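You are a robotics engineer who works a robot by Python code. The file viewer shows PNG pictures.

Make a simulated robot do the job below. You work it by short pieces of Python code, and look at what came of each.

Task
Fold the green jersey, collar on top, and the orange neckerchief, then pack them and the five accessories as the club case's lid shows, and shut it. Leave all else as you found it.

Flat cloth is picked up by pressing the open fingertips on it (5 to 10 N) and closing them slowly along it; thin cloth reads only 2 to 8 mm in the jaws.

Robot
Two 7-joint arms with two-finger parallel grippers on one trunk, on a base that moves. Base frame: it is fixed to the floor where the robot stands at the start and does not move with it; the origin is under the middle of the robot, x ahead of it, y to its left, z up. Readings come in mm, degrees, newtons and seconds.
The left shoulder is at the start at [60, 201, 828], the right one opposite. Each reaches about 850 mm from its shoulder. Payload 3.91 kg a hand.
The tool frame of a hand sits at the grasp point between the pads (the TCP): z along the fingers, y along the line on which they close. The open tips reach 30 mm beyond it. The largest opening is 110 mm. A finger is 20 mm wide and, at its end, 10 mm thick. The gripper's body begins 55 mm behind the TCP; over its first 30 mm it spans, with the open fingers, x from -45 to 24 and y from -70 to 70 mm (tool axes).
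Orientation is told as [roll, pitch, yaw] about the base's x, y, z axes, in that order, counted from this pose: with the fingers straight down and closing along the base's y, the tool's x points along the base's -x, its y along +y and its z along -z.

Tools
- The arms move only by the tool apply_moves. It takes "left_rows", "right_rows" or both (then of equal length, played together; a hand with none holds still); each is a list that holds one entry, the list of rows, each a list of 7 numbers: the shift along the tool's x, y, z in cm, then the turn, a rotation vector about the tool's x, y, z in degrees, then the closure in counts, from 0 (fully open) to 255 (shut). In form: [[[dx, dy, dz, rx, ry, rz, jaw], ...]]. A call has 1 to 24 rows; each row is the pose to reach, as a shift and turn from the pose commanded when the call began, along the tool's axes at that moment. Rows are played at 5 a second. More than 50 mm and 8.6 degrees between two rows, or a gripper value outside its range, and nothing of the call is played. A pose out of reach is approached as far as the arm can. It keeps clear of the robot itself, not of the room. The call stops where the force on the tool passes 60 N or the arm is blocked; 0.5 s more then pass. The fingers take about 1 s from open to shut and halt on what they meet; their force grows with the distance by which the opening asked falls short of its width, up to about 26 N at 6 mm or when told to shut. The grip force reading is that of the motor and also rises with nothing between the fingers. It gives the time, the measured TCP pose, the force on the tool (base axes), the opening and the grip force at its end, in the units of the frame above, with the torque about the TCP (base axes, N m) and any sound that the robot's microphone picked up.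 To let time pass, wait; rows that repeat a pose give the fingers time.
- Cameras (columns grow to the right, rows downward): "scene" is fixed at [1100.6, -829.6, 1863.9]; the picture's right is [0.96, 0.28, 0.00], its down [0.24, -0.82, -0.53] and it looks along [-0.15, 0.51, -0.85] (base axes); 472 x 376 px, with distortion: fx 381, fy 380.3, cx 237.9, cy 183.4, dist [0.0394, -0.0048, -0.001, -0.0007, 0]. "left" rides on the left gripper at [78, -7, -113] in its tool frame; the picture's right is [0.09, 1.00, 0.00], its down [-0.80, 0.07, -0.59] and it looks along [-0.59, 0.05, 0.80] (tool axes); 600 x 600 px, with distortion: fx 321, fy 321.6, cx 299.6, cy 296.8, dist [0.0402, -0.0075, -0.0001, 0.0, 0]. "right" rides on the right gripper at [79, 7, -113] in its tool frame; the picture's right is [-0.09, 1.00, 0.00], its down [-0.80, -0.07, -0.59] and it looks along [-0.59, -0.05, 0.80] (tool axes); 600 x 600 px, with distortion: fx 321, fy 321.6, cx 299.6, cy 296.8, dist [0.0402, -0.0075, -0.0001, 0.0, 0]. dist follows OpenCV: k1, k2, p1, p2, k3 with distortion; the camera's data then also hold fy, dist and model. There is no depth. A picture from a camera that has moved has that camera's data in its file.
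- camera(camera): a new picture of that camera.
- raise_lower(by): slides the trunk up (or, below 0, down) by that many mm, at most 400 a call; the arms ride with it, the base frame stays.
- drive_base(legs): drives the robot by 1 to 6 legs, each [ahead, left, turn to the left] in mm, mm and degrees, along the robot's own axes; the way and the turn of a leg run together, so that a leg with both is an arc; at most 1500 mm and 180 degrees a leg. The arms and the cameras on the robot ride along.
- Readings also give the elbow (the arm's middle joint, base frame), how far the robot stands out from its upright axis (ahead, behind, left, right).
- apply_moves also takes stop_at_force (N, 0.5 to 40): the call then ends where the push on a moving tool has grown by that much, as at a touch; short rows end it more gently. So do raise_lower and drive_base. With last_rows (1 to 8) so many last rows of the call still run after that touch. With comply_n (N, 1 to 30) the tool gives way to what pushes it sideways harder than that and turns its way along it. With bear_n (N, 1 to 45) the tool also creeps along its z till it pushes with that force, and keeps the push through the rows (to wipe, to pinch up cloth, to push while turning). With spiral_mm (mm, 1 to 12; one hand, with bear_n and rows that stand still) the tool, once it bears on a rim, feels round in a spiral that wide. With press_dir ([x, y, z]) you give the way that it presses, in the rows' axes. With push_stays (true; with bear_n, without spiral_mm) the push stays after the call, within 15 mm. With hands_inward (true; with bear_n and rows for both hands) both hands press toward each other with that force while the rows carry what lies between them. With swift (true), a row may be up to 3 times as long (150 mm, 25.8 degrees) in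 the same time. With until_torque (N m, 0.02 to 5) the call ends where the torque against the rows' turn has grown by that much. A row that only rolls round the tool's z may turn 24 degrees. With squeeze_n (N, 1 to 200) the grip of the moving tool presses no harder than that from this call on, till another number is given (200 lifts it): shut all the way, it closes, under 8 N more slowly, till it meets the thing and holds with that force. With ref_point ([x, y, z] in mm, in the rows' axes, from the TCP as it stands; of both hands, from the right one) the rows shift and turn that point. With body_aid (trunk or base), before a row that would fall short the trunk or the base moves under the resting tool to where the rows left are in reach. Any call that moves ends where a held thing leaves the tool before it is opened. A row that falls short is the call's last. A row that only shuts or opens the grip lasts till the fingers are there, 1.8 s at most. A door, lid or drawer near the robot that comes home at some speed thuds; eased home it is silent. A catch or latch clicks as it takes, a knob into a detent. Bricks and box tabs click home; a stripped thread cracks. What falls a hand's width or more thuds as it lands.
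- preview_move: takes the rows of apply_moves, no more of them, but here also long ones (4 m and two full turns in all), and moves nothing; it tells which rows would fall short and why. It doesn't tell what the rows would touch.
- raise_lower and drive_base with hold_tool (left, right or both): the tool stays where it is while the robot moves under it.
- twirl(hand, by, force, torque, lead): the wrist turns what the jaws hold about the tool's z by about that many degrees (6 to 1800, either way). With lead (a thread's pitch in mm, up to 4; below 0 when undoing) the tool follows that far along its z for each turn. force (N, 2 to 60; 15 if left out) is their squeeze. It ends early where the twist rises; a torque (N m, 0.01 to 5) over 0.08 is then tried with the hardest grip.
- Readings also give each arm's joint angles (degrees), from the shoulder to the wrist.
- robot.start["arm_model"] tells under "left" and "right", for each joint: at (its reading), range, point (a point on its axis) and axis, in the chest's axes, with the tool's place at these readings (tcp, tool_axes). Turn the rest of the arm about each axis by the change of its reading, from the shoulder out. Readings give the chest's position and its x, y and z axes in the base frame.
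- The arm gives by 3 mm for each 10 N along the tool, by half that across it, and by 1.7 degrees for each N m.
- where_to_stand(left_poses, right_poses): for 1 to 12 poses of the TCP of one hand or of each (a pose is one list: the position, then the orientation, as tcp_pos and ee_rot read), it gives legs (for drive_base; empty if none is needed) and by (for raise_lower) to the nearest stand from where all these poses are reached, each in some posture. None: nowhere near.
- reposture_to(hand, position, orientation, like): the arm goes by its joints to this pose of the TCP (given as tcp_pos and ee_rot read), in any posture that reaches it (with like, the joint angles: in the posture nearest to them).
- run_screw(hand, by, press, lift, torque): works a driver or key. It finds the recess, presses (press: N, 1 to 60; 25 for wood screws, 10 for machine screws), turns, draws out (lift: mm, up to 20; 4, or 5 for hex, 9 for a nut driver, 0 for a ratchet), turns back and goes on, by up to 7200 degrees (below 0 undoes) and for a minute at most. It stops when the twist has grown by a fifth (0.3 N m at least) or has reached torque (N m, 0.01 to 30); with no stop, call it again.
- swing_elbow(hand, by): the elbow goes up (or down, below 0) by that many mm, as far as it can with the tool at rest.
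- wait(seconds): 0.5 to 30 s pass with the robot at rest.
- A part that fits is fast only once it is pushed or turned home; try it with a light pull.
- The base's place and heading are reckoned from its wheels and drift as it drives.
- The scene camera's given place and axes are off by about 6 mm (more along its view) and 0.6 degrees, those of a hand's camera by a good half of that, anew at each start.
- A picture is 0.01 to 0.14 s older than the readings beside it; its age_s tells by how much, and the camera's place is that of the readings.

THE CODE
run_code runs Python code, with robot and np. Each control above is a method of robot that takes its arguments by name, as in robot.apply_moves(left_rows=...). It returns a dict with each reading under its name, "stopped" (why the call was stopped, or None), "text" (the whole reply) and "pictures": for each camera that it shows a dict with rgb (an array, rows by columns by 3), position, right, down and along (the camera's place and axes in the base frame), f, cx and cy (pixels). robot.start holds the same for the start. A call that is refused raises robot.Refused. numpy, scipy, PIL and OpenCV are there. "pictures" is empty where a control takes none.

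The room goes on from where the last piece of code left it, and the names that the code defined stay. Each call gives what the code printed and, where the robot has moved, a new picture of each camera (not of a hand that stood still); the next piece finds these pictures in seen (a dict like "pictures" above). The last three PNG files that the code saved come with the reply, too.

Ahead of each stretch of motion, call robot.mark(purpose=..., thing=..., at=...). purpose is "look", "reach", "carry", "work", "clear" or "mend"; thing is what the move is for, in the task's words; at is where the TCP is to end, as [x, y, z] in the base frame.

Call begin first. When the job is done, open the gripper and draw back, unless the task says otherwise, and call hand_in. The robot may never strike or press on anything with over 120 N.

Request:
begin()

```text
The code runs in /workdir/runs/start0.
time_s: 0.0
left_tcp_pos: [438.8, 76.6, 1021.7]
left_ee_rot: [0.0, 0.1, -0.1]
left_force: [0.0, 0.0, 0.0]
left_torque: [0.0, 0.0, 0.0]
left_finger_gap: 109.8
left_gripper_force: 0.0
left_joint angles: [-33.4, 25.2, 0.9, 59.9, -17.5, 105.8, 30.9]
left_elbow: [180.0, 232.0, 1142.0]
right_tcp_pos: [356.9, -266.7, 994.9]
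right_ee_rot: [0.1, 0.0, 0.0]
right_force: [0.0, 0.0, 0.0]
right_torque: [0.0, 0.0, 0.0]
right_finger_gap: 109.8
right_gripper_force: 0.1
right_joint angles: [-5.2, -1.3, 7.3, 84.9, -19.7, 100.1, 9.6]
right_elbow: [52.0, -318.0, 1145.0]
trunk travel left (down, up): [-272.0, 318.0]
robot x, y, heading: [0.8, 0.9, -0.3]
stands out: [490.0, 290.0, 310.0, 380.0]
chest position: [1.1, -0.4, 827.8]
chest axes: [[1.0, 0.0, -0.0014], [0.0, 1.0, 0.0005], [0.0014, -0.0005, 1.0]]
at 0 s; pictures: scene, right, left
```

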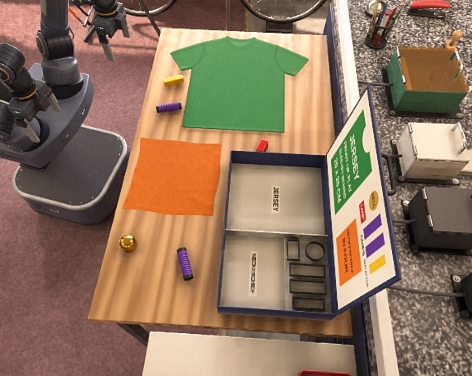

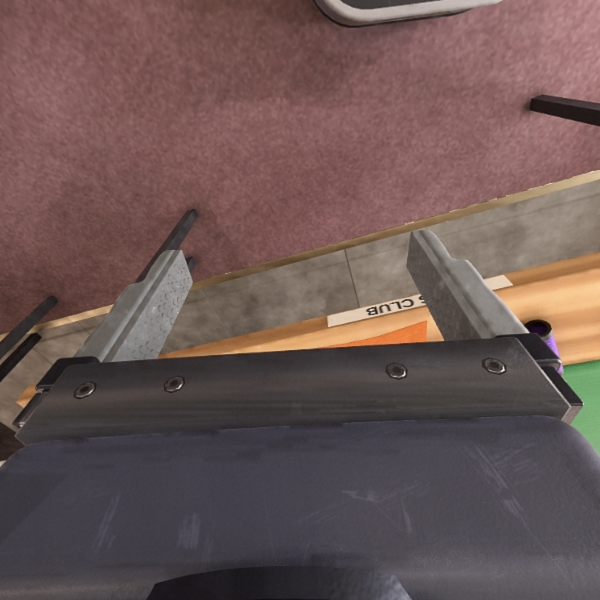

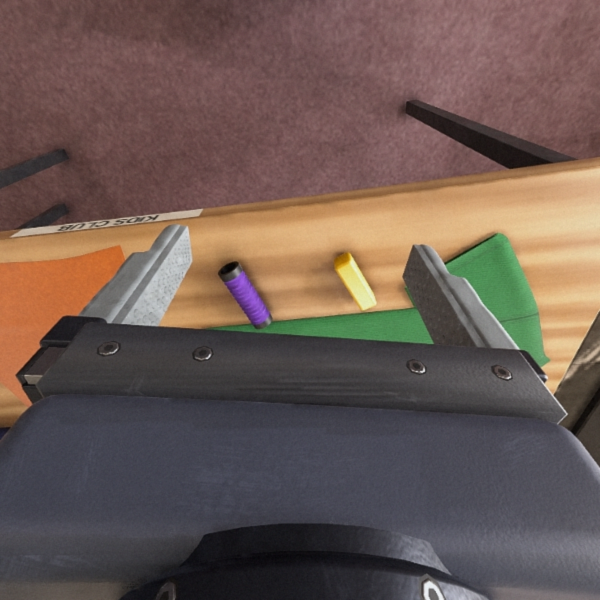

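```python
from PIL import Image
import cv2, json
s=robot.start
print(s.keys())
for k,v in s.items():
    if k not in('pictures',): print(k, v)
for k,p in s['pictures'].items():
    print(k,{a:b for a,b in p.items() if a!='rgb'})
im=Image.fromarray(s['pictures']['scene']['rgb'])
im.resize((472*3,376*3),Image.LANCZOS).save('scene0.png')
im.crop((310,70,420,330)).resize((110*6,260*6),Image.LANCZOS).rotate(90,expand=True).save('lid0.png')
```

```text
dict_keys(['stopped', 'text', 'time_s', 'left_tcp_pos', 'left_ee_rot', 'left_force', 'left_torque', 'left_finger_gap', 'left_gripper_force', 'left_joint angles', 'left_elbow', 'right_tcp_pos', 'right_ee_rot', 'right_force', 'right_torque', 'right_finger_gap', 'right_gripper_force', 'right_joint angles', 'right_elbow', 'trunk travel left (down, up)', 'robot x, y, heading', 'stands out', 'chest position', 'chest axes', 'pictures', 'arm_model'])
stopped None
text time_s: 0.0
left_tcp_pos: [438.8, 76.6, 1021.7]
left_ee_rot: [0.0, 0.1, -0.1]
left_force: [0.0, 0.0, 0.0]
left_torque: [0.0, 0.0, 0.0]
left_finger_gap: 109.8
left_gripper_force: 0.0
left_joint angles: [-33.4, 25.2, 0.9, 59.9, -17.5, 105.8, 30.9]
left_elbow: [180.0, 232.0, 1142.0]
right_tcp_pos: [356.9, -266.7, 994.9]
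right_ee_rot: [0.1, 0.0, 0.0]
right_force: [0.0, 0.0, 0.0]
right_torque: [0.0, 0.0, 0.0]
right_finger_gap: 109.8
right_gripper_force: 0.1
right_joint angles: [-5.2, -1.3, 7.3, 84.9, -19.7, 100.1, 9.6]
right_elbow: [52.0, -318.0, 1145.0]
trunk travel left (down, up): [-272.0, 318.0]
robot x, y, heading: [0.8, 0.9, -0.3]
stands out: [490.0, 290.0, 310.0, 380.0]
chest position: [1.1, -0.4, 827.8]
chest axes: [[1.0, 0.0, -0.0014], [0.0, 1.0, 0.0005], [0.0014, -0.0005, 1.0]]
time_s 0.0
left_tcp_pos [438.8, 76.6, 1021.7]
left_ee_rot [0.0, 0.1, -0.1]
left_force [0.0, 0.0, 0.0]
left_torque [0.0, 0.0, 0.0]
left_finger_gap 109.8
left_gripper_force 0.0
left_joint angles [-33.4, 25.2, 0.9, 59.9, -17.5, 105.8, 30.9]
left_elbow [180.0, 232.0, 1142.0]
right_tcp_pos [356.9, -266.7, 994.9]
right_ee_rot [0.1, 0.0, 0.0]
right_force [0.0, 0.0, 0.0]
right_torque [0.0, 0.0, 0.0]
right_finger_gap 109.8
right_gripper_force 0.1
right_joint angles [-5.2, -1.3, 7.3, 84.9, -19.7, 100.1, 9.6]
right_elbow [52.0, -318.0, 1145.0]
trunk travel left (down, up) [-272.0, 318.0]
robot x, y, heading [0.8, 0.9, -0.3]
stands out [490.0, 290.0, 310.0, 380.0]
chest position [1.1, -0.4, 827.8]
chest axes [[1.0, 0.0, -0.0014], [0.0, 1.0, 0.0005], [0.0014, -0.0005, 1.0]]
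arm_model {'left': {'at': [-33.39, 25.22, 0.86, 59.85, -17.49, 105.84, 30.93], 'range': [[-129.0, 129.0], [-84.0, 118.0], [-147.0, 147.0], [2.0, 152.0], [-164.0, 164.0], [-115.0, 115.0], [-172.0, 172.0]], 'point': [[59.1, 146.5, -150.9], [58.9, 201.8, 0.2], [94.8, 211.0, 94.6], [178.7, 232.4, 314.8], [261.0, 182.9, 342.1], [435.8, 77.7, 400.2], [435.9, 77.7, 330.2]], 'axis': [[-0.0013, 0.3434, 0.9392], [0.5508, 0.7842, -0.2859], [-0.3544, -0.0904, -0.9307], [0.5621, 0.7748, -0.2893], [-0.8242, 0.4956, -0.2739], [0.5154, 0.857, -0.0002], [-0.0007, 0.0007, 1.0]], 'slides': [False, False, False, False, False, False, False], 'tcp': [436.0, 77.6, 195.2], 'tool_axes': [[-1.0, 0.0016, -0.0007], [0.0016, 1.0, -0.0007], [0.0007, -0.0007, -1.0]]}, 'right': {'at': [-5.24, -1.29, 7.28, 84.93, -19.67, 100.12, 9.65], 'range': [[-129.0, 129.0], [-84.0, 118.0], [-147.0, 147.0], [2.0, 152.0], [-164.0, 164.0], [-115.0, 115.0], [-172.0, 172.0]], 'point': [[59.1, -145.9, -150.8], [58.9, -201.0, 0.4], [56.5, -235.9, 95.6], [50.9, -317.4, 317.6], [147.7, -300.9, 335.5], [353.5, -266.0, 373.5], [353.7, -265.9, 303.5]], 'axis': [[0.0013, 0.3425, -0.9395], [-0.0919, 0.9356, 0.3409], [-0.0237, -0.3443, 0.9386], [-0.2172, 0.9182, 0.3313], [0.9699, 0.1648, 0.1791], [-0.1676, 0.9859, 0.0002], [0.0033, 0.0008, -1.0]], 'slides': [False, False, False, False, False, False, False], 'tcp': [354.2, -265.8, 168.5], 'tool_axes': [[-1.0, 0.0, -0.0033], [0.0, 1.0, 0.0008], [0.0033, 0.0008, -1.0]]}}
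scene {'position': array([1100.6, -829.6, 1863.9]), 'right': array([0.9595, 0.2819, 0.    ]), 'down': array([ 0.2397, -0.8158, -0.5263]), 'along': array([-0.1484,  0.505 , -0.8503]), 'f': 381.0, 'cx': 237.9, 'cy': 183.4, 'fy': 380.3, 'dist': array([ 0.0394, -0.0048, -0.001 , -0.0007,  0.    ]), 'model': 'radial', 'age_s': 0.088}
right {'position': array([ 278.4, -260.1, 1108.9]), 'right': array([0.0868, 0.9962, 0.0023]), 'down': array([ 0.8005, -0.0711,  0.5951]), 'along': array([ 0.5931, -0.0499, -0.8037]), 'f': 321.0, 'cx': 299.6, 'cy': 296.8, 'fy': 321.6, 'dist': array([ 0.0402, -0.0075, -0.0001,  0.    ,  0.    ]), 'model': 'radial', 'age_s': 0.043}
left {'position': array([ 361. ,   69.9, 1134.5]), 'right': array([-8.780e-02,  9.962e-01,  9.000e-04]), 'down': array([0.802 , 0.0702, 0.5932]), 'along': array([ 0.5908,  0.0527, -0.8051]), 'f': 321.0, 'cx': 299.6, 'cy': 296.8, 'fy': 321.6, 'dist': array([ 0.0402, -0.0075, -0.0001,  0.    ,  0.    ]), 'model': 'radial', 'age_s': 0.037}
at 0 s; pictures: scene0.png, lid0.png
```

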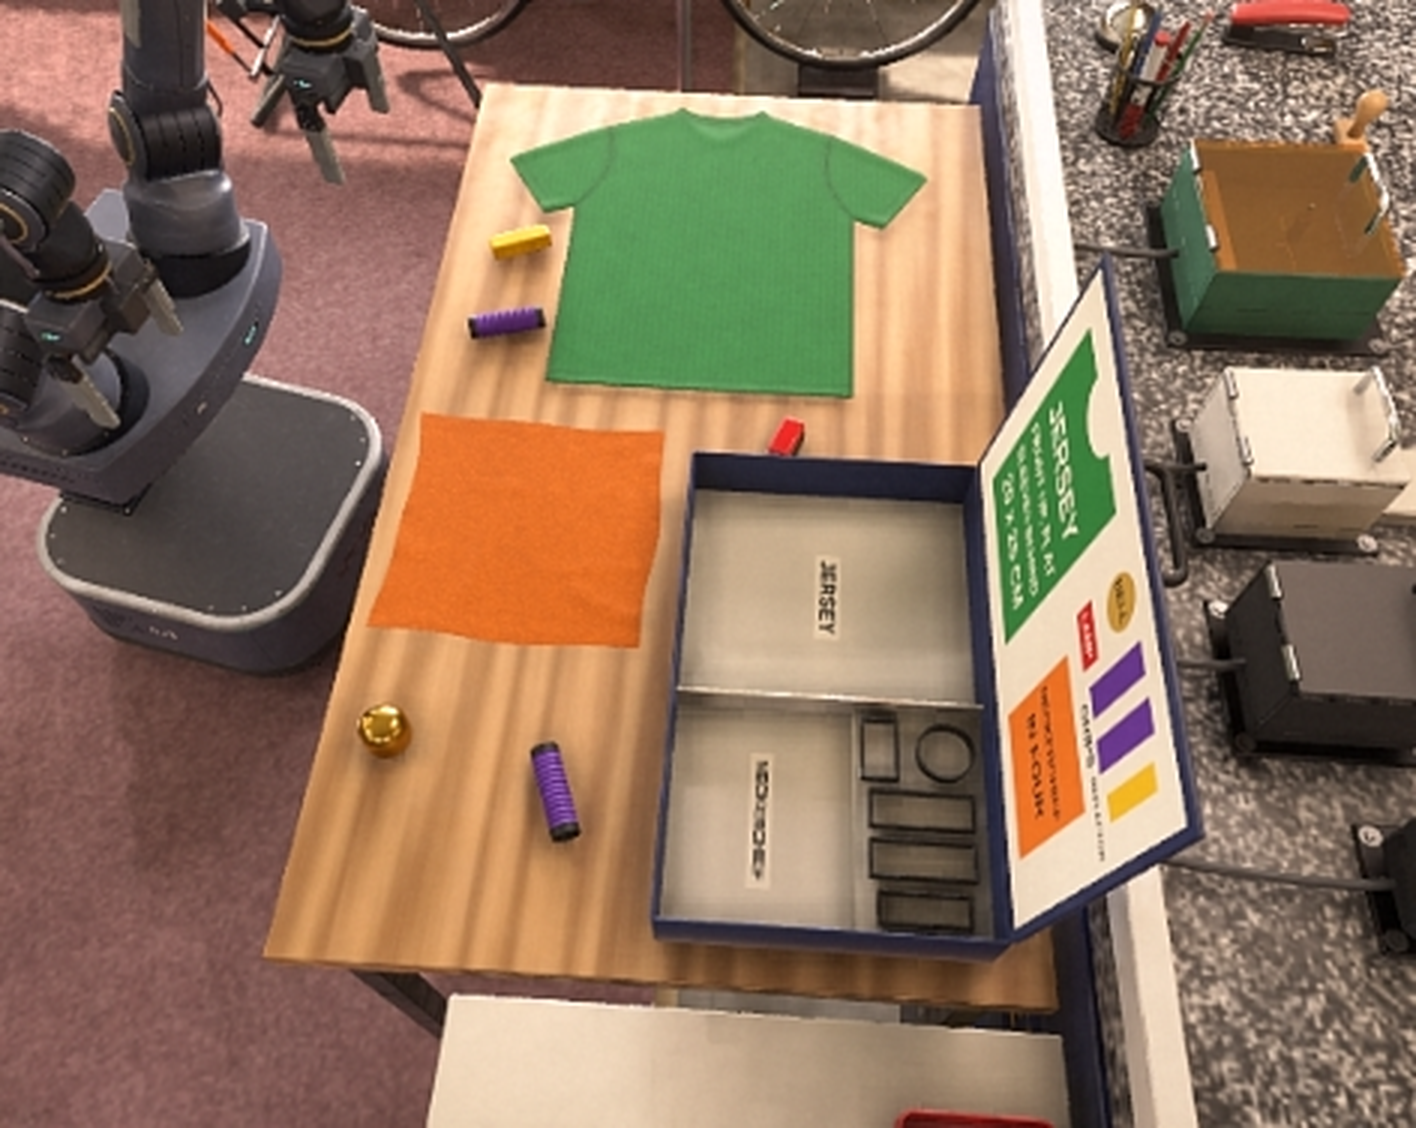

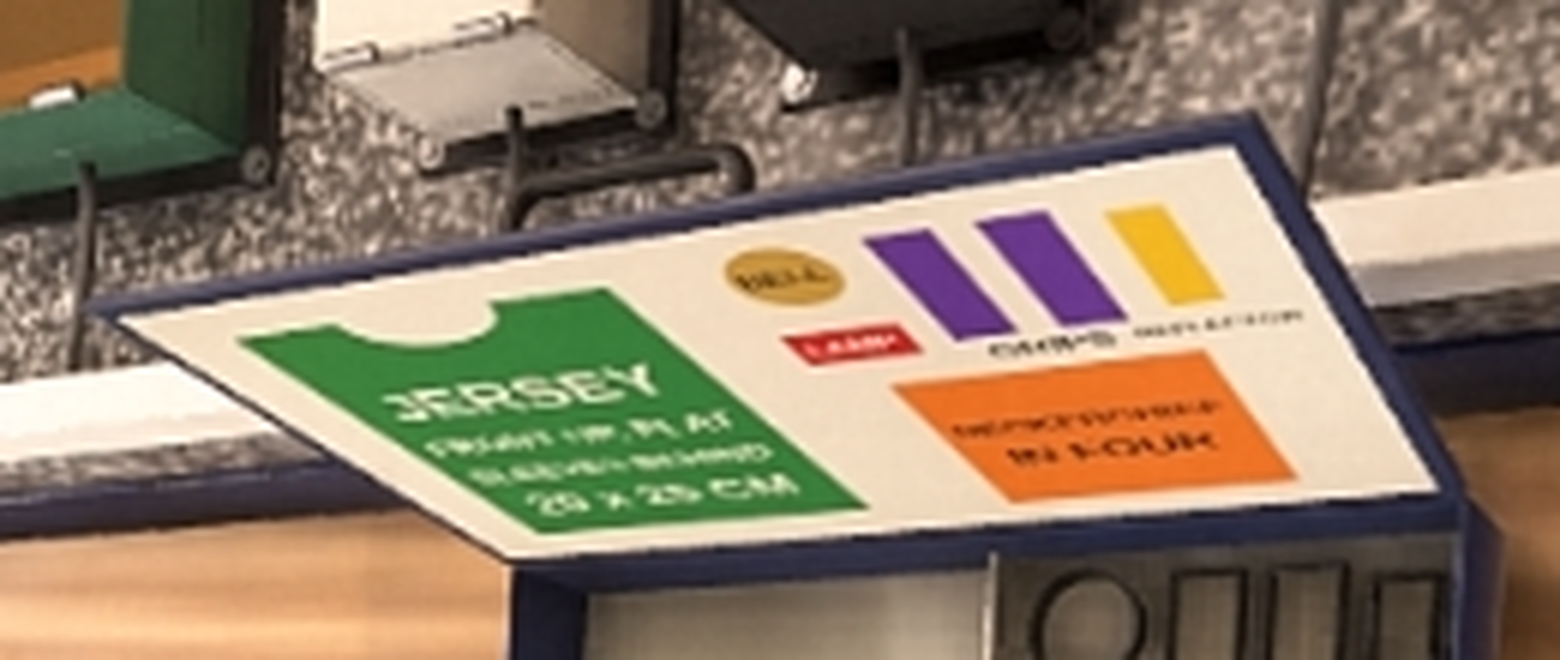

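```python
from scipy.spatial.transform import Rotation as Rot
def ray(p,u,v):
    K=np.array([[p['f'],0,p['cx']],[0,p['fy'],p['cy']],[0,0,1.]])
    xy=cv2.undistortPoints(np.array([[[u,v]]],float),K,np.array(p['dist'],float))[0,0]
    d=np.array(p['right'])*xy[0]+np.array(p['down'])*xy[1]+np.array(p['along'])
    return np.array(p['position'],float),d/np.linalg.norm(d)
def onz(p,u,v,z):
    o,d=ray(p,u,v); return o+d*(z-o[2])/d[2]
def proj(p,X):
    X=np.atleast_2d(np.array(X,float))-p['position']
    c=np.stack([X@p['right'],X@p['down'],X@p['along']],1)
    x=c[:,0]/c[:,2];y=c[:,1]/c[:,2]
    k1,k2,p1,p2,k3=p['dist']; r2=x*x+y*y
    f=1+k1*r2+k2*r2**2+k3*r2**3
    xd=x*f+2*p1*x*y+p2*(r2+2*x*x); yd=y*f+p1*(r2+2*y*y)+2*p2*x*y
    return np.stack([p['f']*xd+p['cx'],p['fy']*yd+p['cy']],1)
def tri(obs):
    A=np.zeros((3,3));b=np.zeros(3);rs=[]
    for p,u,v in obs:
        o,d=ray(p,u,v);M=np.eye(3)-np.outer(d,d);A+=M;b+=M@o;rs.append((o,d))
    X=np.linalg.solve(A,b)
    return X,[round(float(np.linalg.norm(np.cross(X-o,d))),1) for o,d in rs]
def avgcam(c,n=8):
    ps=[robot.camera(camera=c)['pictures'][c] for i in range(n)]
    p=dict(ps[-1]); p['rgb']=np.mean([q['rgb'].astype(float) for q in ps],0).round().astype(np.uint8)
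    return p
def crop(p,box,k,name,grid=True):
    from PIL import ImageDraw
    im=Image.fromarray(p['rgb']).crop(box); im=im.resize((im.width*k,im.height*k),Image.BICUBIC)
    if grid:
        d=ImageDraw.Draw(im); st=10 if (box[2]-box[0])<200 else (20 if (box[2]-box[0])<400 else 50)
        for u in range((box[0]+st-1)//st*st,box[2],st):
            x=(u-box[0]+.5)*k; d.line([(x,0),(x,8)],fill=(0,255,255)); d.text((x+2,8),str(u),fill=(0,255,255))
        for v in range((box[1]+st-1)//st*st,box[3],st):
            y=(v-box[1]+.5)*k; d.line([(0,y),(8,y)],fill=(0,255,255)); d.text((10,y-5),str(v),fill=(0,255,255))
    im.save(name)
S0=avgcam('scene',12); L0=avgcam('left',4); R0=avgcam('right',4)
crop(S0,(100,20,340,150),6,'a.png'); crop(L0,(0,140,600,420),2,'b.png'); crop(S0,(200,70,420,330),5,'c.png')
```

```text
at 0 s; pictures: a.png, b.png, c.png
```

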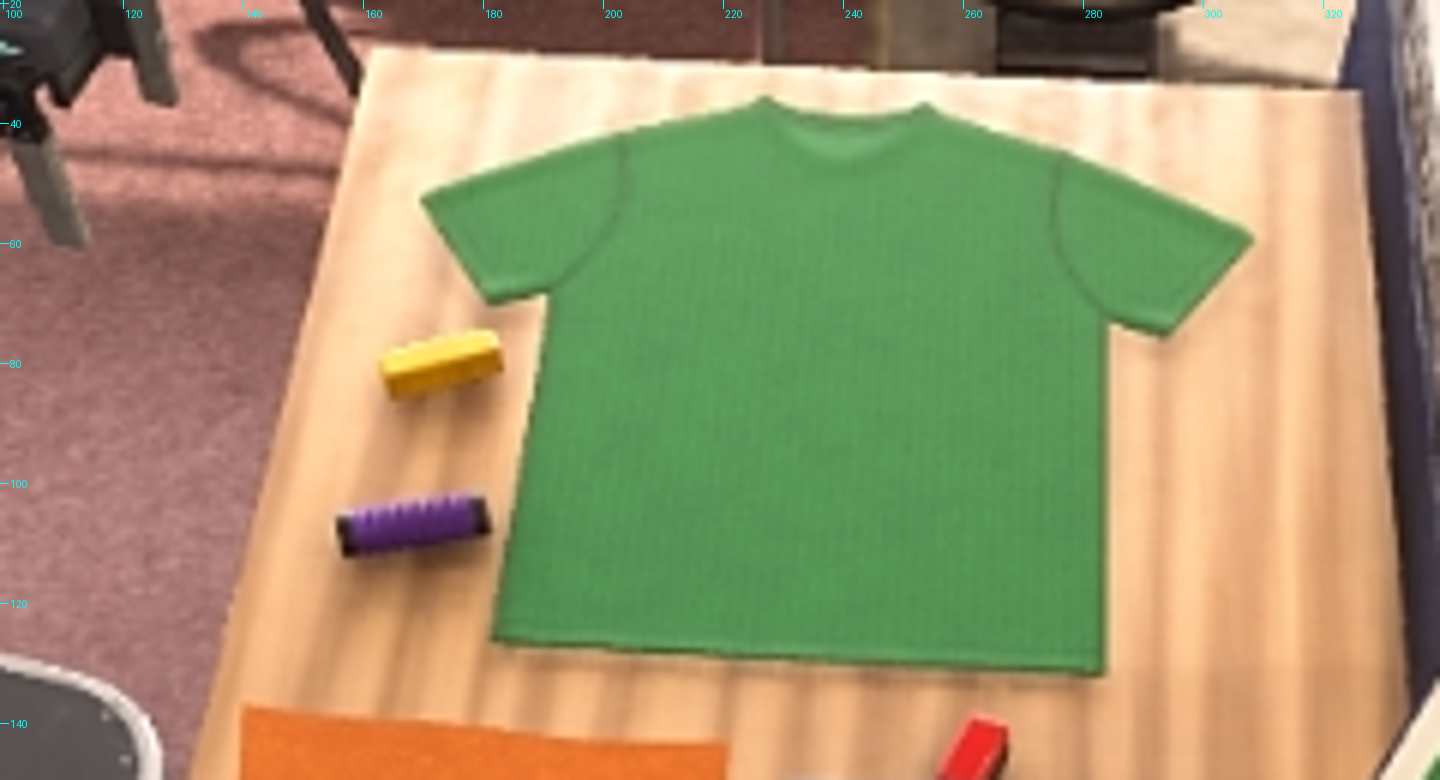

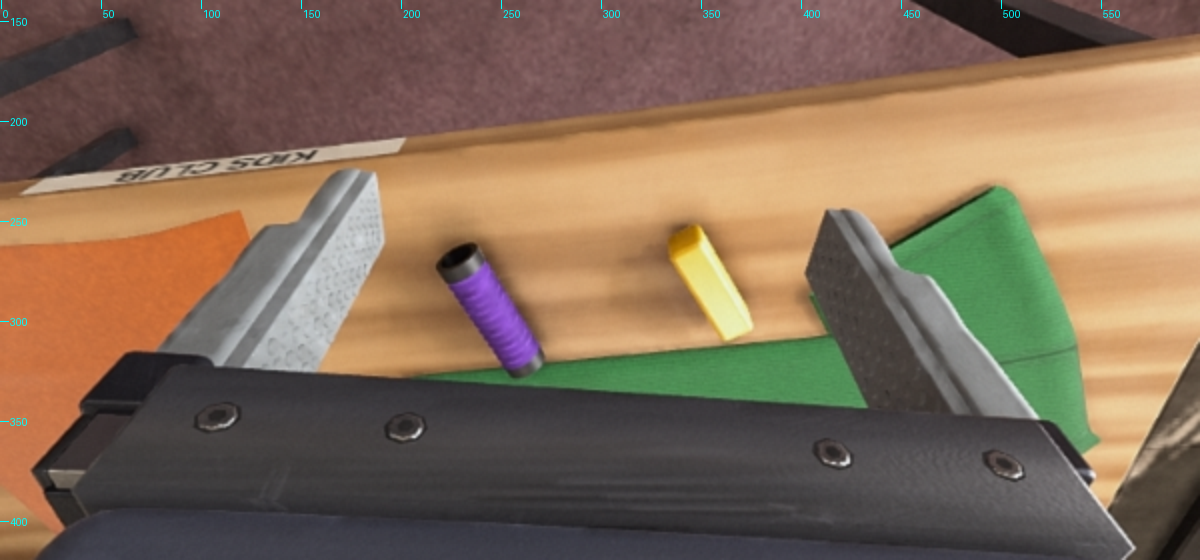

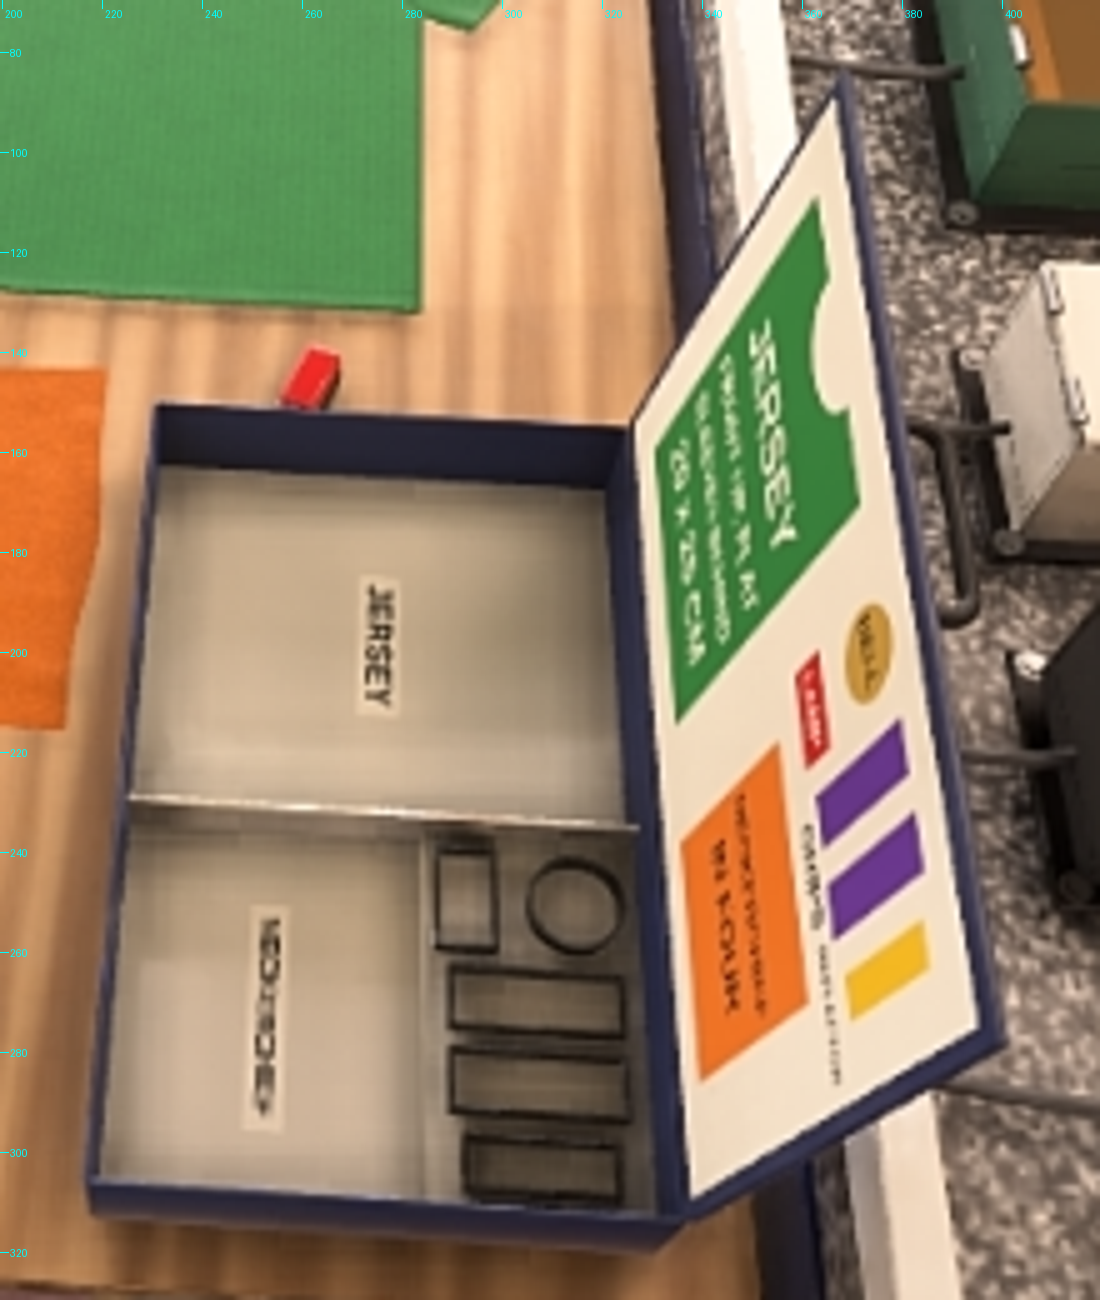

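```python
def c2(box,k,x,y): return (box[0]+x/k-0.5, box[1]+y/k-0.5)
A=(100,20); B=(0,140)
print('sleeve',tri([(S0,*c2(A,6,421,200)),(L0,*c2(B,2,1002,186))]))
print('neckerchief',tri([(S0,*c2(A,6,243,706)),(L0,*c2(B,2,241,211))]))
print('collar',tri([(S0,*c2(A,6,765,97)),(L0,*c2(B,2,1100,440))]))
print('grip',tri([(S0,*c2(A,6,413,527)),(L0,*c2(B,2,492,312))]))
print('refl',tri([(S0,*c2(A,6,441,364)),(L0,*c2(B,2,711,284))]))
def topview(p,z,x0,x1,y0,y1,res,name=None,step=50):
    # image right = +x ; up = +y
    from PIL import ImageDraw
    xs=np.arange(x0,x1,res);ys=np.arange(y1,y0,-res)
    X,Y=np.meshgrid(xs,ys);P=np.stack([X.ravel(),Y.ravel(),np.full(X.size,z)],1)
    uv=proj(p,P); dep=(P-p['position'])@p['along']
    c=(P-p['position']); r=np.hypot(c@p['right'],c@p['down'])/np.maximum(dep,1e-6)
    uv[(dep<=0)|(r>1.6)]=-10
    uv=uv.astype(np.float32)
    im=cv2.remap(p['rgb'],uv[:,0].reshape(X.shape),uv[:,1].reshape(X.shape),cv2.INTER_CUBIC)
    if name:
        I=Image.fromarray(im).convert('RGBA');O=Image.new('RGBA',I.size,(0,0,0,0));d=ImageDraw.Draw(O)
        for x in range(int(np.ceil(x0/step)*step),int(x1),step):
            d.line([((x-x0)/res,0),((x-x0)/res,I.height)],fill=(0,255,255,70));d.text(((x-x0)/res+2,2),str(x),fill=(0,255,255,255))
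        for y in range(int(np.ceil(y0/step)*step),int(y1),step):
            d.line([(0,(y1-y)/res),(I.width,(y1-y)/res)],fill=(0,255,255,70));d.text((2,(y1-y)/res+1),str(y),fill=(0,255,255,255))
        Image.alpha_composite(I,O).convert('RGB').save(name)
    return im
```

```text
sleeve (array([486.62642395, 287.57903833, 835.20260806]), [4.8, 4.8])
neckerchief (array([ 539.50219293, -115.487463  ,  812.99765323]), [5.6, 5.6])
collar (array([673.27057021, 456.86848879, 824.3222065 ]), [10.8, 10.8])
grip (array([587.03631172,  25.817875  , 830.36467096]), [1.0, 1.0])
refl (array([554.99999653, 150.91118319, 836.35554399]), [2.2, 2.2])
at 0 s; pictures: none, as the robot has not moved
```

```python
topview(S0,815,300,1400,-750,700,1.1,'top.png');
```

```text
at 0 s; pictures: top.png
```

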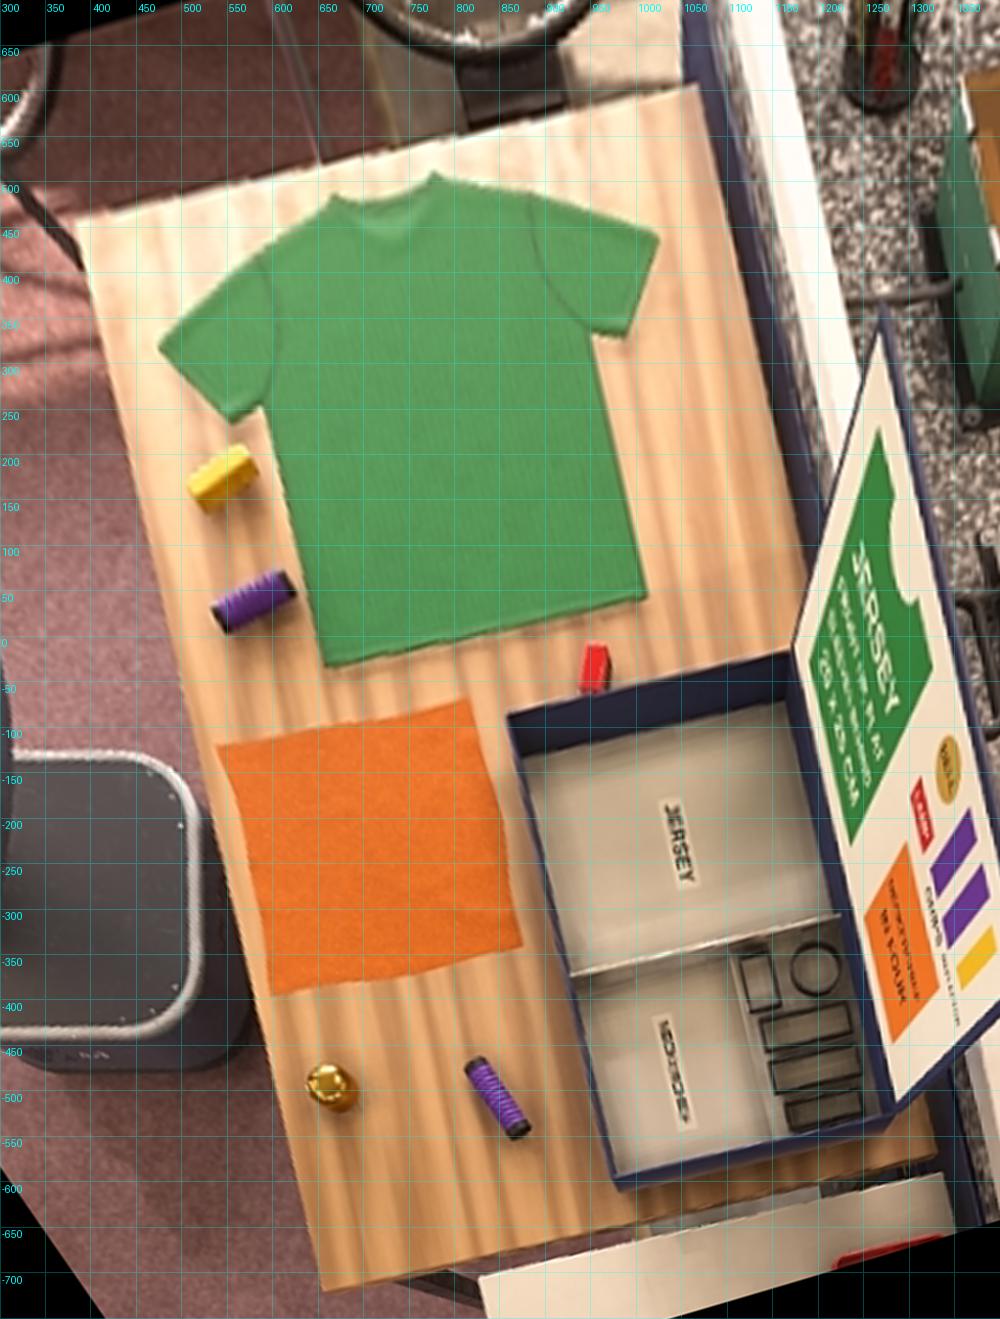

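```python
S0=avgcam('scene',30)
C=(200,70)
src=np.float32([c2(C,5,835,97),c2(C,5,979,1028),c2(C,5,692,1197),c2(C,5,636,422)])
W,H=1410,900
dst=np.float32([[0,0],[W,0],[W,H],[0,H]])+40
Hm=cv2.getPerspectiveTransform(src,dst)
lid=cv2.warpPerspective(S0['rgb'],Hm,(W+80,H+80),flags=cv2.INTER_LANCZOS4)
Image.fromarray(lid).save('lid.png')
crop(S0,(0,0,180,240),6,'robot.png')
crop(R0,(0,0,600,420),2,'r.png')
```

```text
at 0 s; pictures: lid.png, robot.png, r.png
```

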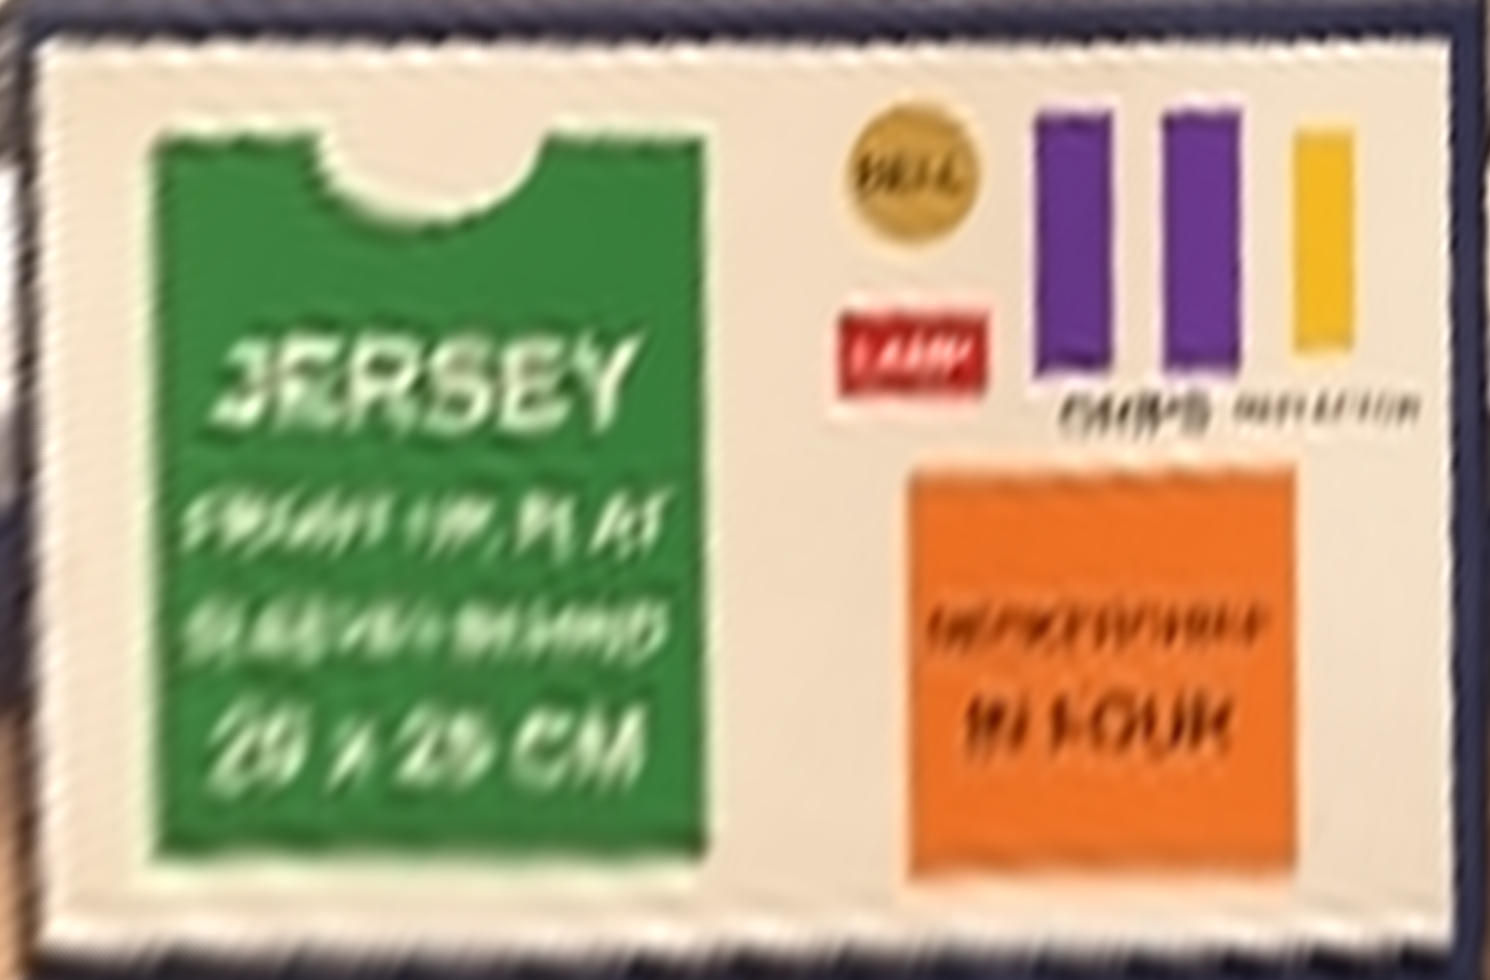

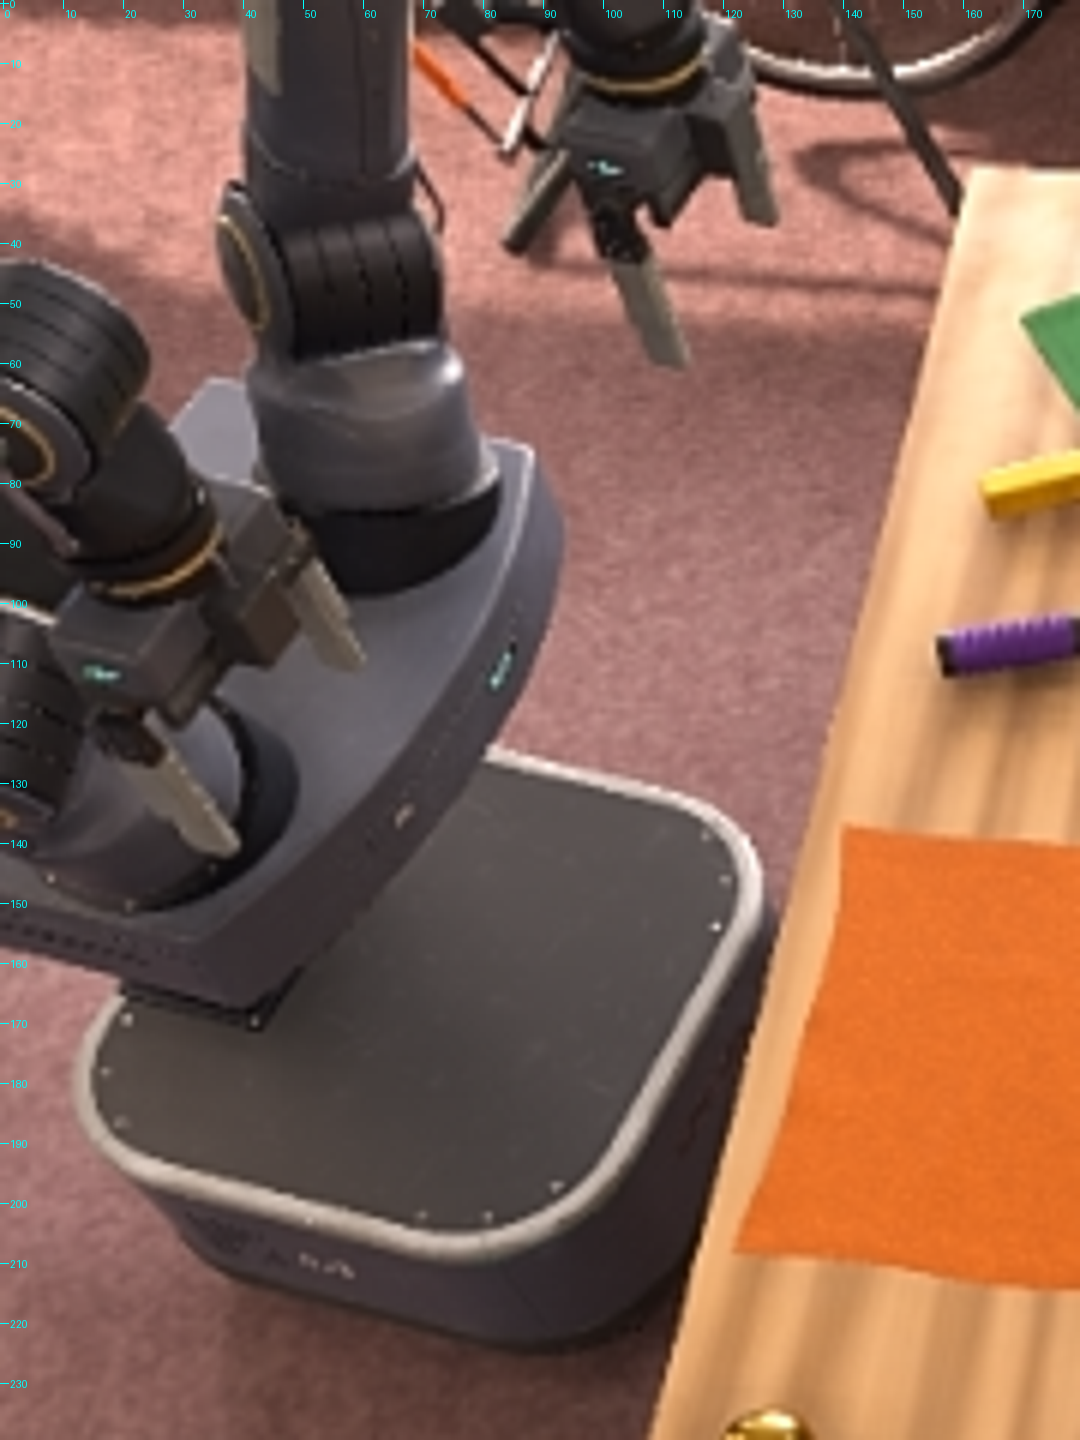

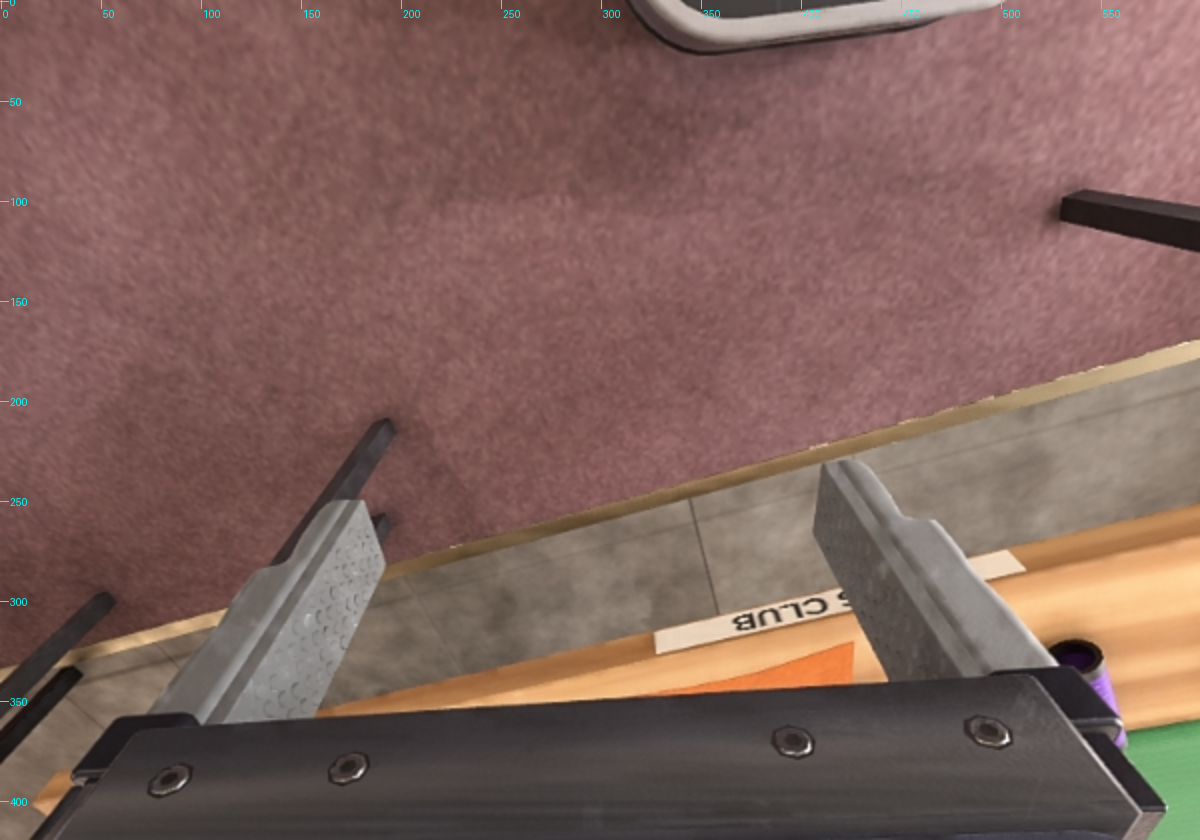

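```python
TH=np.radians(12.6)
U=np.array([np.cos(TH),np.sin(TH),0]);V=np.array([-np.sin(TH),np.cos(TH),0]);Z=np.array([0,0,1.])
def T2B(u,v,z): return U*u+V*v+Z*z
def B2T(P): P=np.array(P,float); return np.array([P@U,P@V,P[2]])
np.set_printoptions(precision=1,suppress=True,linewidth=160)
def tview(p,z,u0,u1,v0,v1,res,name=None,step=50,marks=()):
    q=dict(p)
    for k in('position','right','down','along'): q[k]=B2T(p[k])
    im=topview(q,z,u0,u1,v0,v1,res,name,step)
    return im
pts={'slvN_top':(421,200),'slvN_bot':(490,304),'pitN':(549,292),'hemN':(492,642),'hemF':(1105,676),'pitF':(1110,322),'slvF_bot':(1167,336),'slvF_top':(1254,238),'shF':(1063,151),'colF':(926,103),'colN':(765,97),'shN':(623,134),'neckfront':(843,160),'tabFL':(372,47),'tabBL':(1361,91)}
for k,(x,y) in pts.items(): print(k,B2T(onz(S0,*c2(A,6,x,y),817)))
print('left cam:')
for k,(x,y) in {'slvN_top':(1002,186),'colN':(1100,440),'shN':(1077,348),'nk':(241,211),'edge':(405,152),'edge2':(1190,52),'edge0':(24,195)}.items(): print(k,B2T(onz(L0,*c2(B,2,x,y),817)))
print('legs',B2T(onz(L0,410,105,0)),B2T(onz(R0,531,103,0)),B2T(onz(R0,193,212,0)),B2T(onz(L0,65,153,0)),B2T(onz(R0,192,260,0)),B2T(onz(L0,65,207,0)))
print('strip',B2T(onz(R0,300,252,0)))
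for z in (620,650,680):
    print('chest',z,[onz(S0,x/6,y/6,z) for x,y in((530,445),(500,590),(380,780),(200,935))])
for z in (200,250,300): print('base',z,[onz(S0,x/6,y/6,z) for x,y in((745,950),(610,1190),(280,1220),(600,770),(255,1030))])
tview(S0,817,400,1250,-900,450,1.0,'top.png');
```

```text
slvN_top [532.4 203.  817. ]
slvN_bot [593.1 106.2 817. ]
pitN [630.2 120.2 817. ]
hemN [ 634.9 -178.7  817. ]
hemF [ 997.3 -180.5  817. ]
pitF [999.2 116.5 817. ]
slvF_bot [1036.2  105.8  817. ]
slvF_top [1095.1  202.7  817. ]
shF [966.3 282.7 817. ]
colF [869.6 327.2 817. ]
colN [756.4 326.1 817. ]
shN [661.3 280.2 817. ]
neckfront [815.3 263.6 817. ]
tabFL [472.6 360.3 817. ]
tabBL [1174.2  358.5  817. ]
left cam:
slvN_top [544.  180.5 817. ]
colN [753.7 291.5 817. ]
shN [664.7 251.7 817. ]
nk [ 504.6 -225.2  817. ]
edge [ 483.3 -127.1  817. ]
edge2 [486.6 248.5 817. ]
edge0 [ 481.8 -331.9  817. ]
legs [529.6 304.7   0. ] [533.9 295.5   0. ] [ 524.2 -809.5    0. ] [ 523.1 -797.2    0. ] [ 698.1 -909.9    0. ] [ 690.7 -898.9    0. ]
strip [ 792.5 -493.3    0. ]
chest 620 [array([ 54.5, 283.9, 620. ]), array([105.3, 140.7, 620. ]), array([113.1, -44.8, 620. ]), array([  68.3, -196.5,  620. ])]
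chest 650 [array([ 79.8, 257.1, 650. ]), array([129.3, 117.3, 650. ]), array([136.9, -63.7, 650. ]), array([  93.2, -211.7,  650. ])]
chest 680 [array([105. , 230.2, 680. ]), array([153.3,  93.9, 680. ]), array([160.7, -82.6, 680. ]), array([ 118.1, -227. ,  680. ])]
base 200 [array([184.2, 138.6, 200. ]), array([ 183.2, -117.4,  200. ]), array([ -60.5, -218.4,  200. ]), array([-33. , 289.2, 200. ]), array([-180.5,  -58.5,  200. ])]
base 250 [array([211.8, 109.5, 250. ]), array([ 210.8, -138.8,  250. ]), array([ -25.6, -236.7,  250. ]), array([  1.1, 255.6, 250. ]), array([-142. ,  -81.6,  250. ])]
base 300 [array([239.3,  80.4, 300. ]), array([ 238.4, -160.2,  300. ]), array([   9.3, -255.1,  300. ]), array([ 35.2, 222. , 300. ]), array([-103.5, -104.8,  300. ])]
at 0 s; pictures: top.png
```

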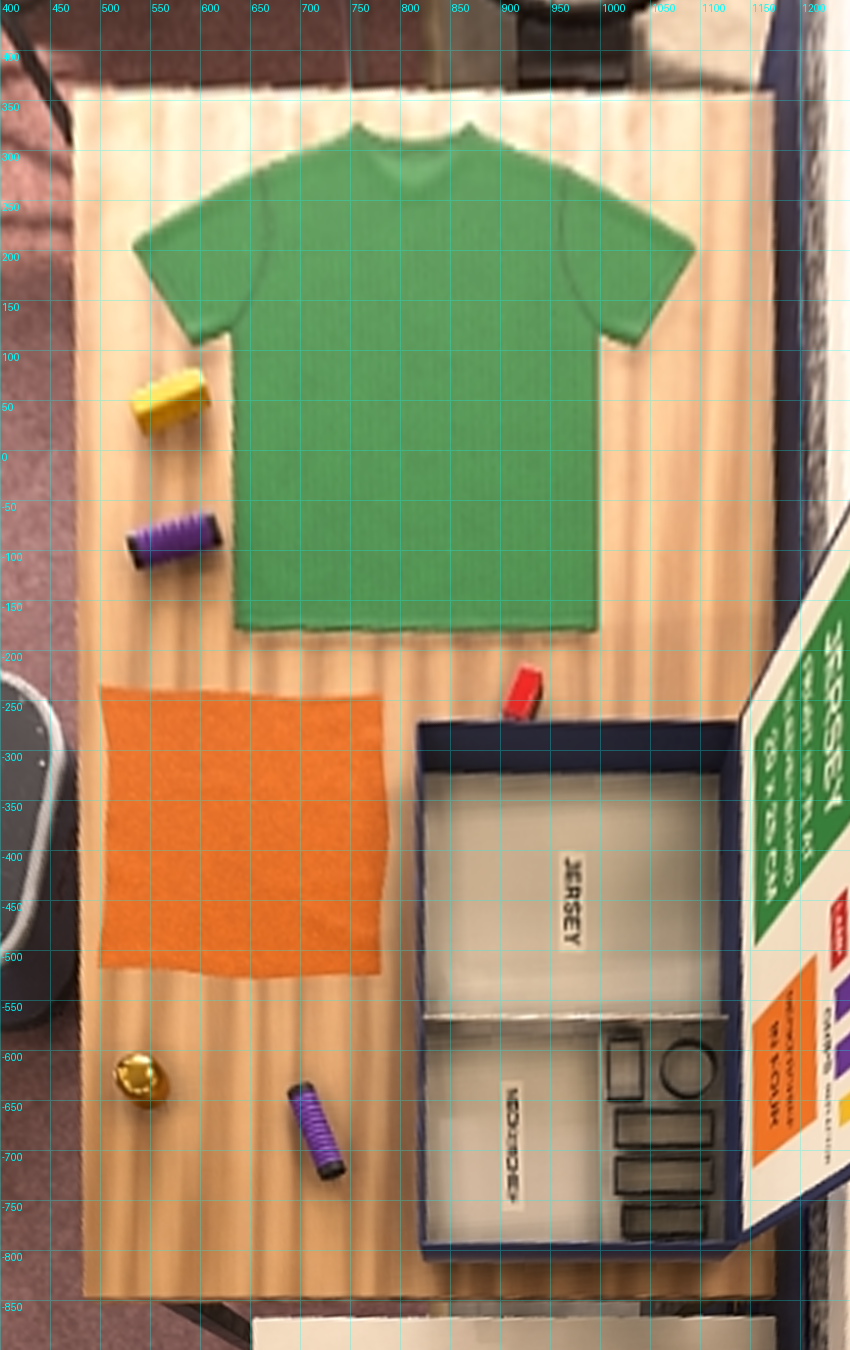

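```python
from scipy.optimize import least_squares
R00=np.diag([-1.,1,-1])
def e2R(e): return Rot.from_euler('xyz',e,degrees=True).as_matrix()@R00
def R2e(R): return Rot.from_matrix(R@R00).as_euler('xyz',degrees=True)
def rv(ax,deg): return Rot.from_rotvec(np.array(ax,float)/np.linalg.norm(ax)*np.radians(deg)).as_matrix()
def TR(yaw=0,fu=0,fv=0):
    "tool yawed in the table frame; fingers lean toward +u by fu, toward +v by fv degrees"
    R=rv(Z,np.degrees(TH)+yaw)@R00
    a=-V*fu+U*fv
    if np.linalg.norm(a)>1e-9: R=rv(a,np.linalg.norm(a))@R
    return R
AM=robot.start['arm_model']
def fk(h,q):
    m=AM[h];R=np.eye(3);t=np.zeros(3);pts=[]
    for i in range(7):
        p=np.array(m['point'][i]);Ri=rv(m['axis'][i],q[i]-m['at'][i])
        pts.append(R@p+t)
        t=R@(p-Ri@p)+t;R=R@Ri
    return R@np.array(m['tcp'])+t,R@np.array(m['tool_axes']).T,pts
def ik(h,P,R,stand,q0=None):
    "stand=(u,v,heading rel. table,chest z)"
    Rc=rv(Z,np.degrees(TH)+stand[2]);c=T2B(stand[0],stand[1],stand[3])
    p=Rc.T@(P-c);Rt=Rc.T@R;rg=np.array(AM[h]['range'])
    q0=np.array(AM[h]['at'] if q0 is None else q0,float)
    def f(q):
        a,b,_=fk(h,q)
        return np.r_[a-p,Rot.from_matrix(b@Rt.T).as_rotvec()*300,(q-q0)*0.01,q[2]*0.02]
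    r=least_squares(f,np.clip(q0,rg[:,0]+4,rg[:,1]-4),bounds=(rg[:,0]+3,rg[:,1]-3))
    pts=[B2T(Rc@x+c) for x in fk(h,r.x)[2]]
    return r.x,np.linalg.norm(r.fun[:6]),pts
def chk(h,poses,stand,q0=None):
    for (u,v,z),R in poses:
        q0,e,pts=ik(h,T2B(u,v,z),R,stand,q0)
        print(h,(u,v,z),'err %.1f'%e,q0.round(0),'elbow',pts[3].round(0))
for st in [(290,0,0,1030),(290,0,0,1100)]:
    print(st)
    chk('left',[((715,270,1000),TR(-45)),((715,270,850),TR(-90)),((715,270,1260),TR(-90)),((915,270,860),TR(-90,-20)),((550,190,850),TR(-90)),((890,190,860),TR(-90,-20))],st)
    chk('right',[((715,-170,1000),TR(45)),((715,-170,850),TR(90)),((715,-170,1260),TR(90)),((915,-170,860),TR(90,-20)),((640,-170,850),TR(90))],st)
```

```text
(290, 0, 0, 1030)
left (715, 270, 1000) err 0.0 [ -1.  15.  -2. 102. -22.  65. -36.] elbow [ 436.  313. 1337.]
left (715, 270, 850) err 0.0 [ 10.  31.   2. 110. -33.  41. -73.] elbow [ 521.  330. 1292.]
left (715, 270, 1260) err 0.0 [-21.  14. -11.  57. -18. 112. -87.] elbow [ 426.  287. 1348.]
left (915, 270, 860) err 0.0 [  5.  77.  -3.  20. -19. 102. -93.] elbow [ 676.  254. 1095.]
left (550, 190, 850) err 0.0 [ -8.  20.  -3. 144. -47.  26. -40.] elbow [ 461.  296. 1335.]
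left (890, 190, 860) err 0.0 [ -0.  70.   4.  40. -22.  93. -81.] elbow [ 665.  240. 1142.]
right (715, -170, 1000) err 0.0 [-10.  20.   4. 103. -23.  65. -20.] elbow [ 460. -292. 1337.]
right (715, -170, 850) err 0.0 [ -3.  36.   4. 111. -35.  41. -56.] elbow [ 547. -285. 1291.]
right (715, -170, 1260) err 0.0 [-26.  18.  -0.  58. -19. 112. -70.] elbow [ 443. -268. 1348.]
right (915, -170, 860) err 0.0 [ -3.  78.   0.  23. -18. 101. -83.] elbow [ 679. -207. 1102.]
right (640, -170, 850) err 0.0 [-10.  29.  -3. 126. -36.  33. -51.] elbow [ 510. -277. 1318.]
(290, 0, 0, 1100)
left (715, 270, 1000) err 0.0 [  4.  21.  -0. 107. -25.  53. -34.] elbow [ 471.  318. 1393.]
left (715, 270, 850) err 0.0 [ 13.  41.   2. 110. -42.  32. -66.] elbow [ 566.  338. 1321.]
left (715, 270, 1260) err 0.0 [ -6.  11.   4.  73. -21.  99. -83.] elbow [ 410.  310. 1415.]
left (915, 270, 860) err 0.0 [  7.  83.   0.  18. -22.  97. -93.] elbow [ 682.  256. 1124.]
left (550, 190, 850) err 0.0 [ 12.  39.  11. 143. -95.  27.   3.] elbow [ 557.  333. 1332.]
left (890, 190, 860) err 0.0 [  5.  77.  16.  39. -34.  89. -77.] elbow [ 676.  258. 1163.]
right (715, -170, 1000) err 0.0 [ -6.  26.   5. 108. -27.  53. -16.] elbow [ 496. -290. 1392.]
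right (715, -170, 850) err 0.0 [  0.  46.   3. 111. -45.  32. -47.] elbow [ 593. -282. 1320.]
right (715, -170, 1260) err 0.0 [-19.  15.   5.  74. -20.  99. -68.] elbow [ 429. -286. 1417.]
right (915, -170, 860) err 0.0 [ -1.  85.   1.  21. -19.  95. -83.] elbow [ 685. -206. 1131.]
right (640, -170, 850) err 0.0 [-13.  43. -12. 126. -42.  18. -45.] elbow [ 572. -238. 1352.]
at 0 s; pictures: none, as the robot has not moved
```

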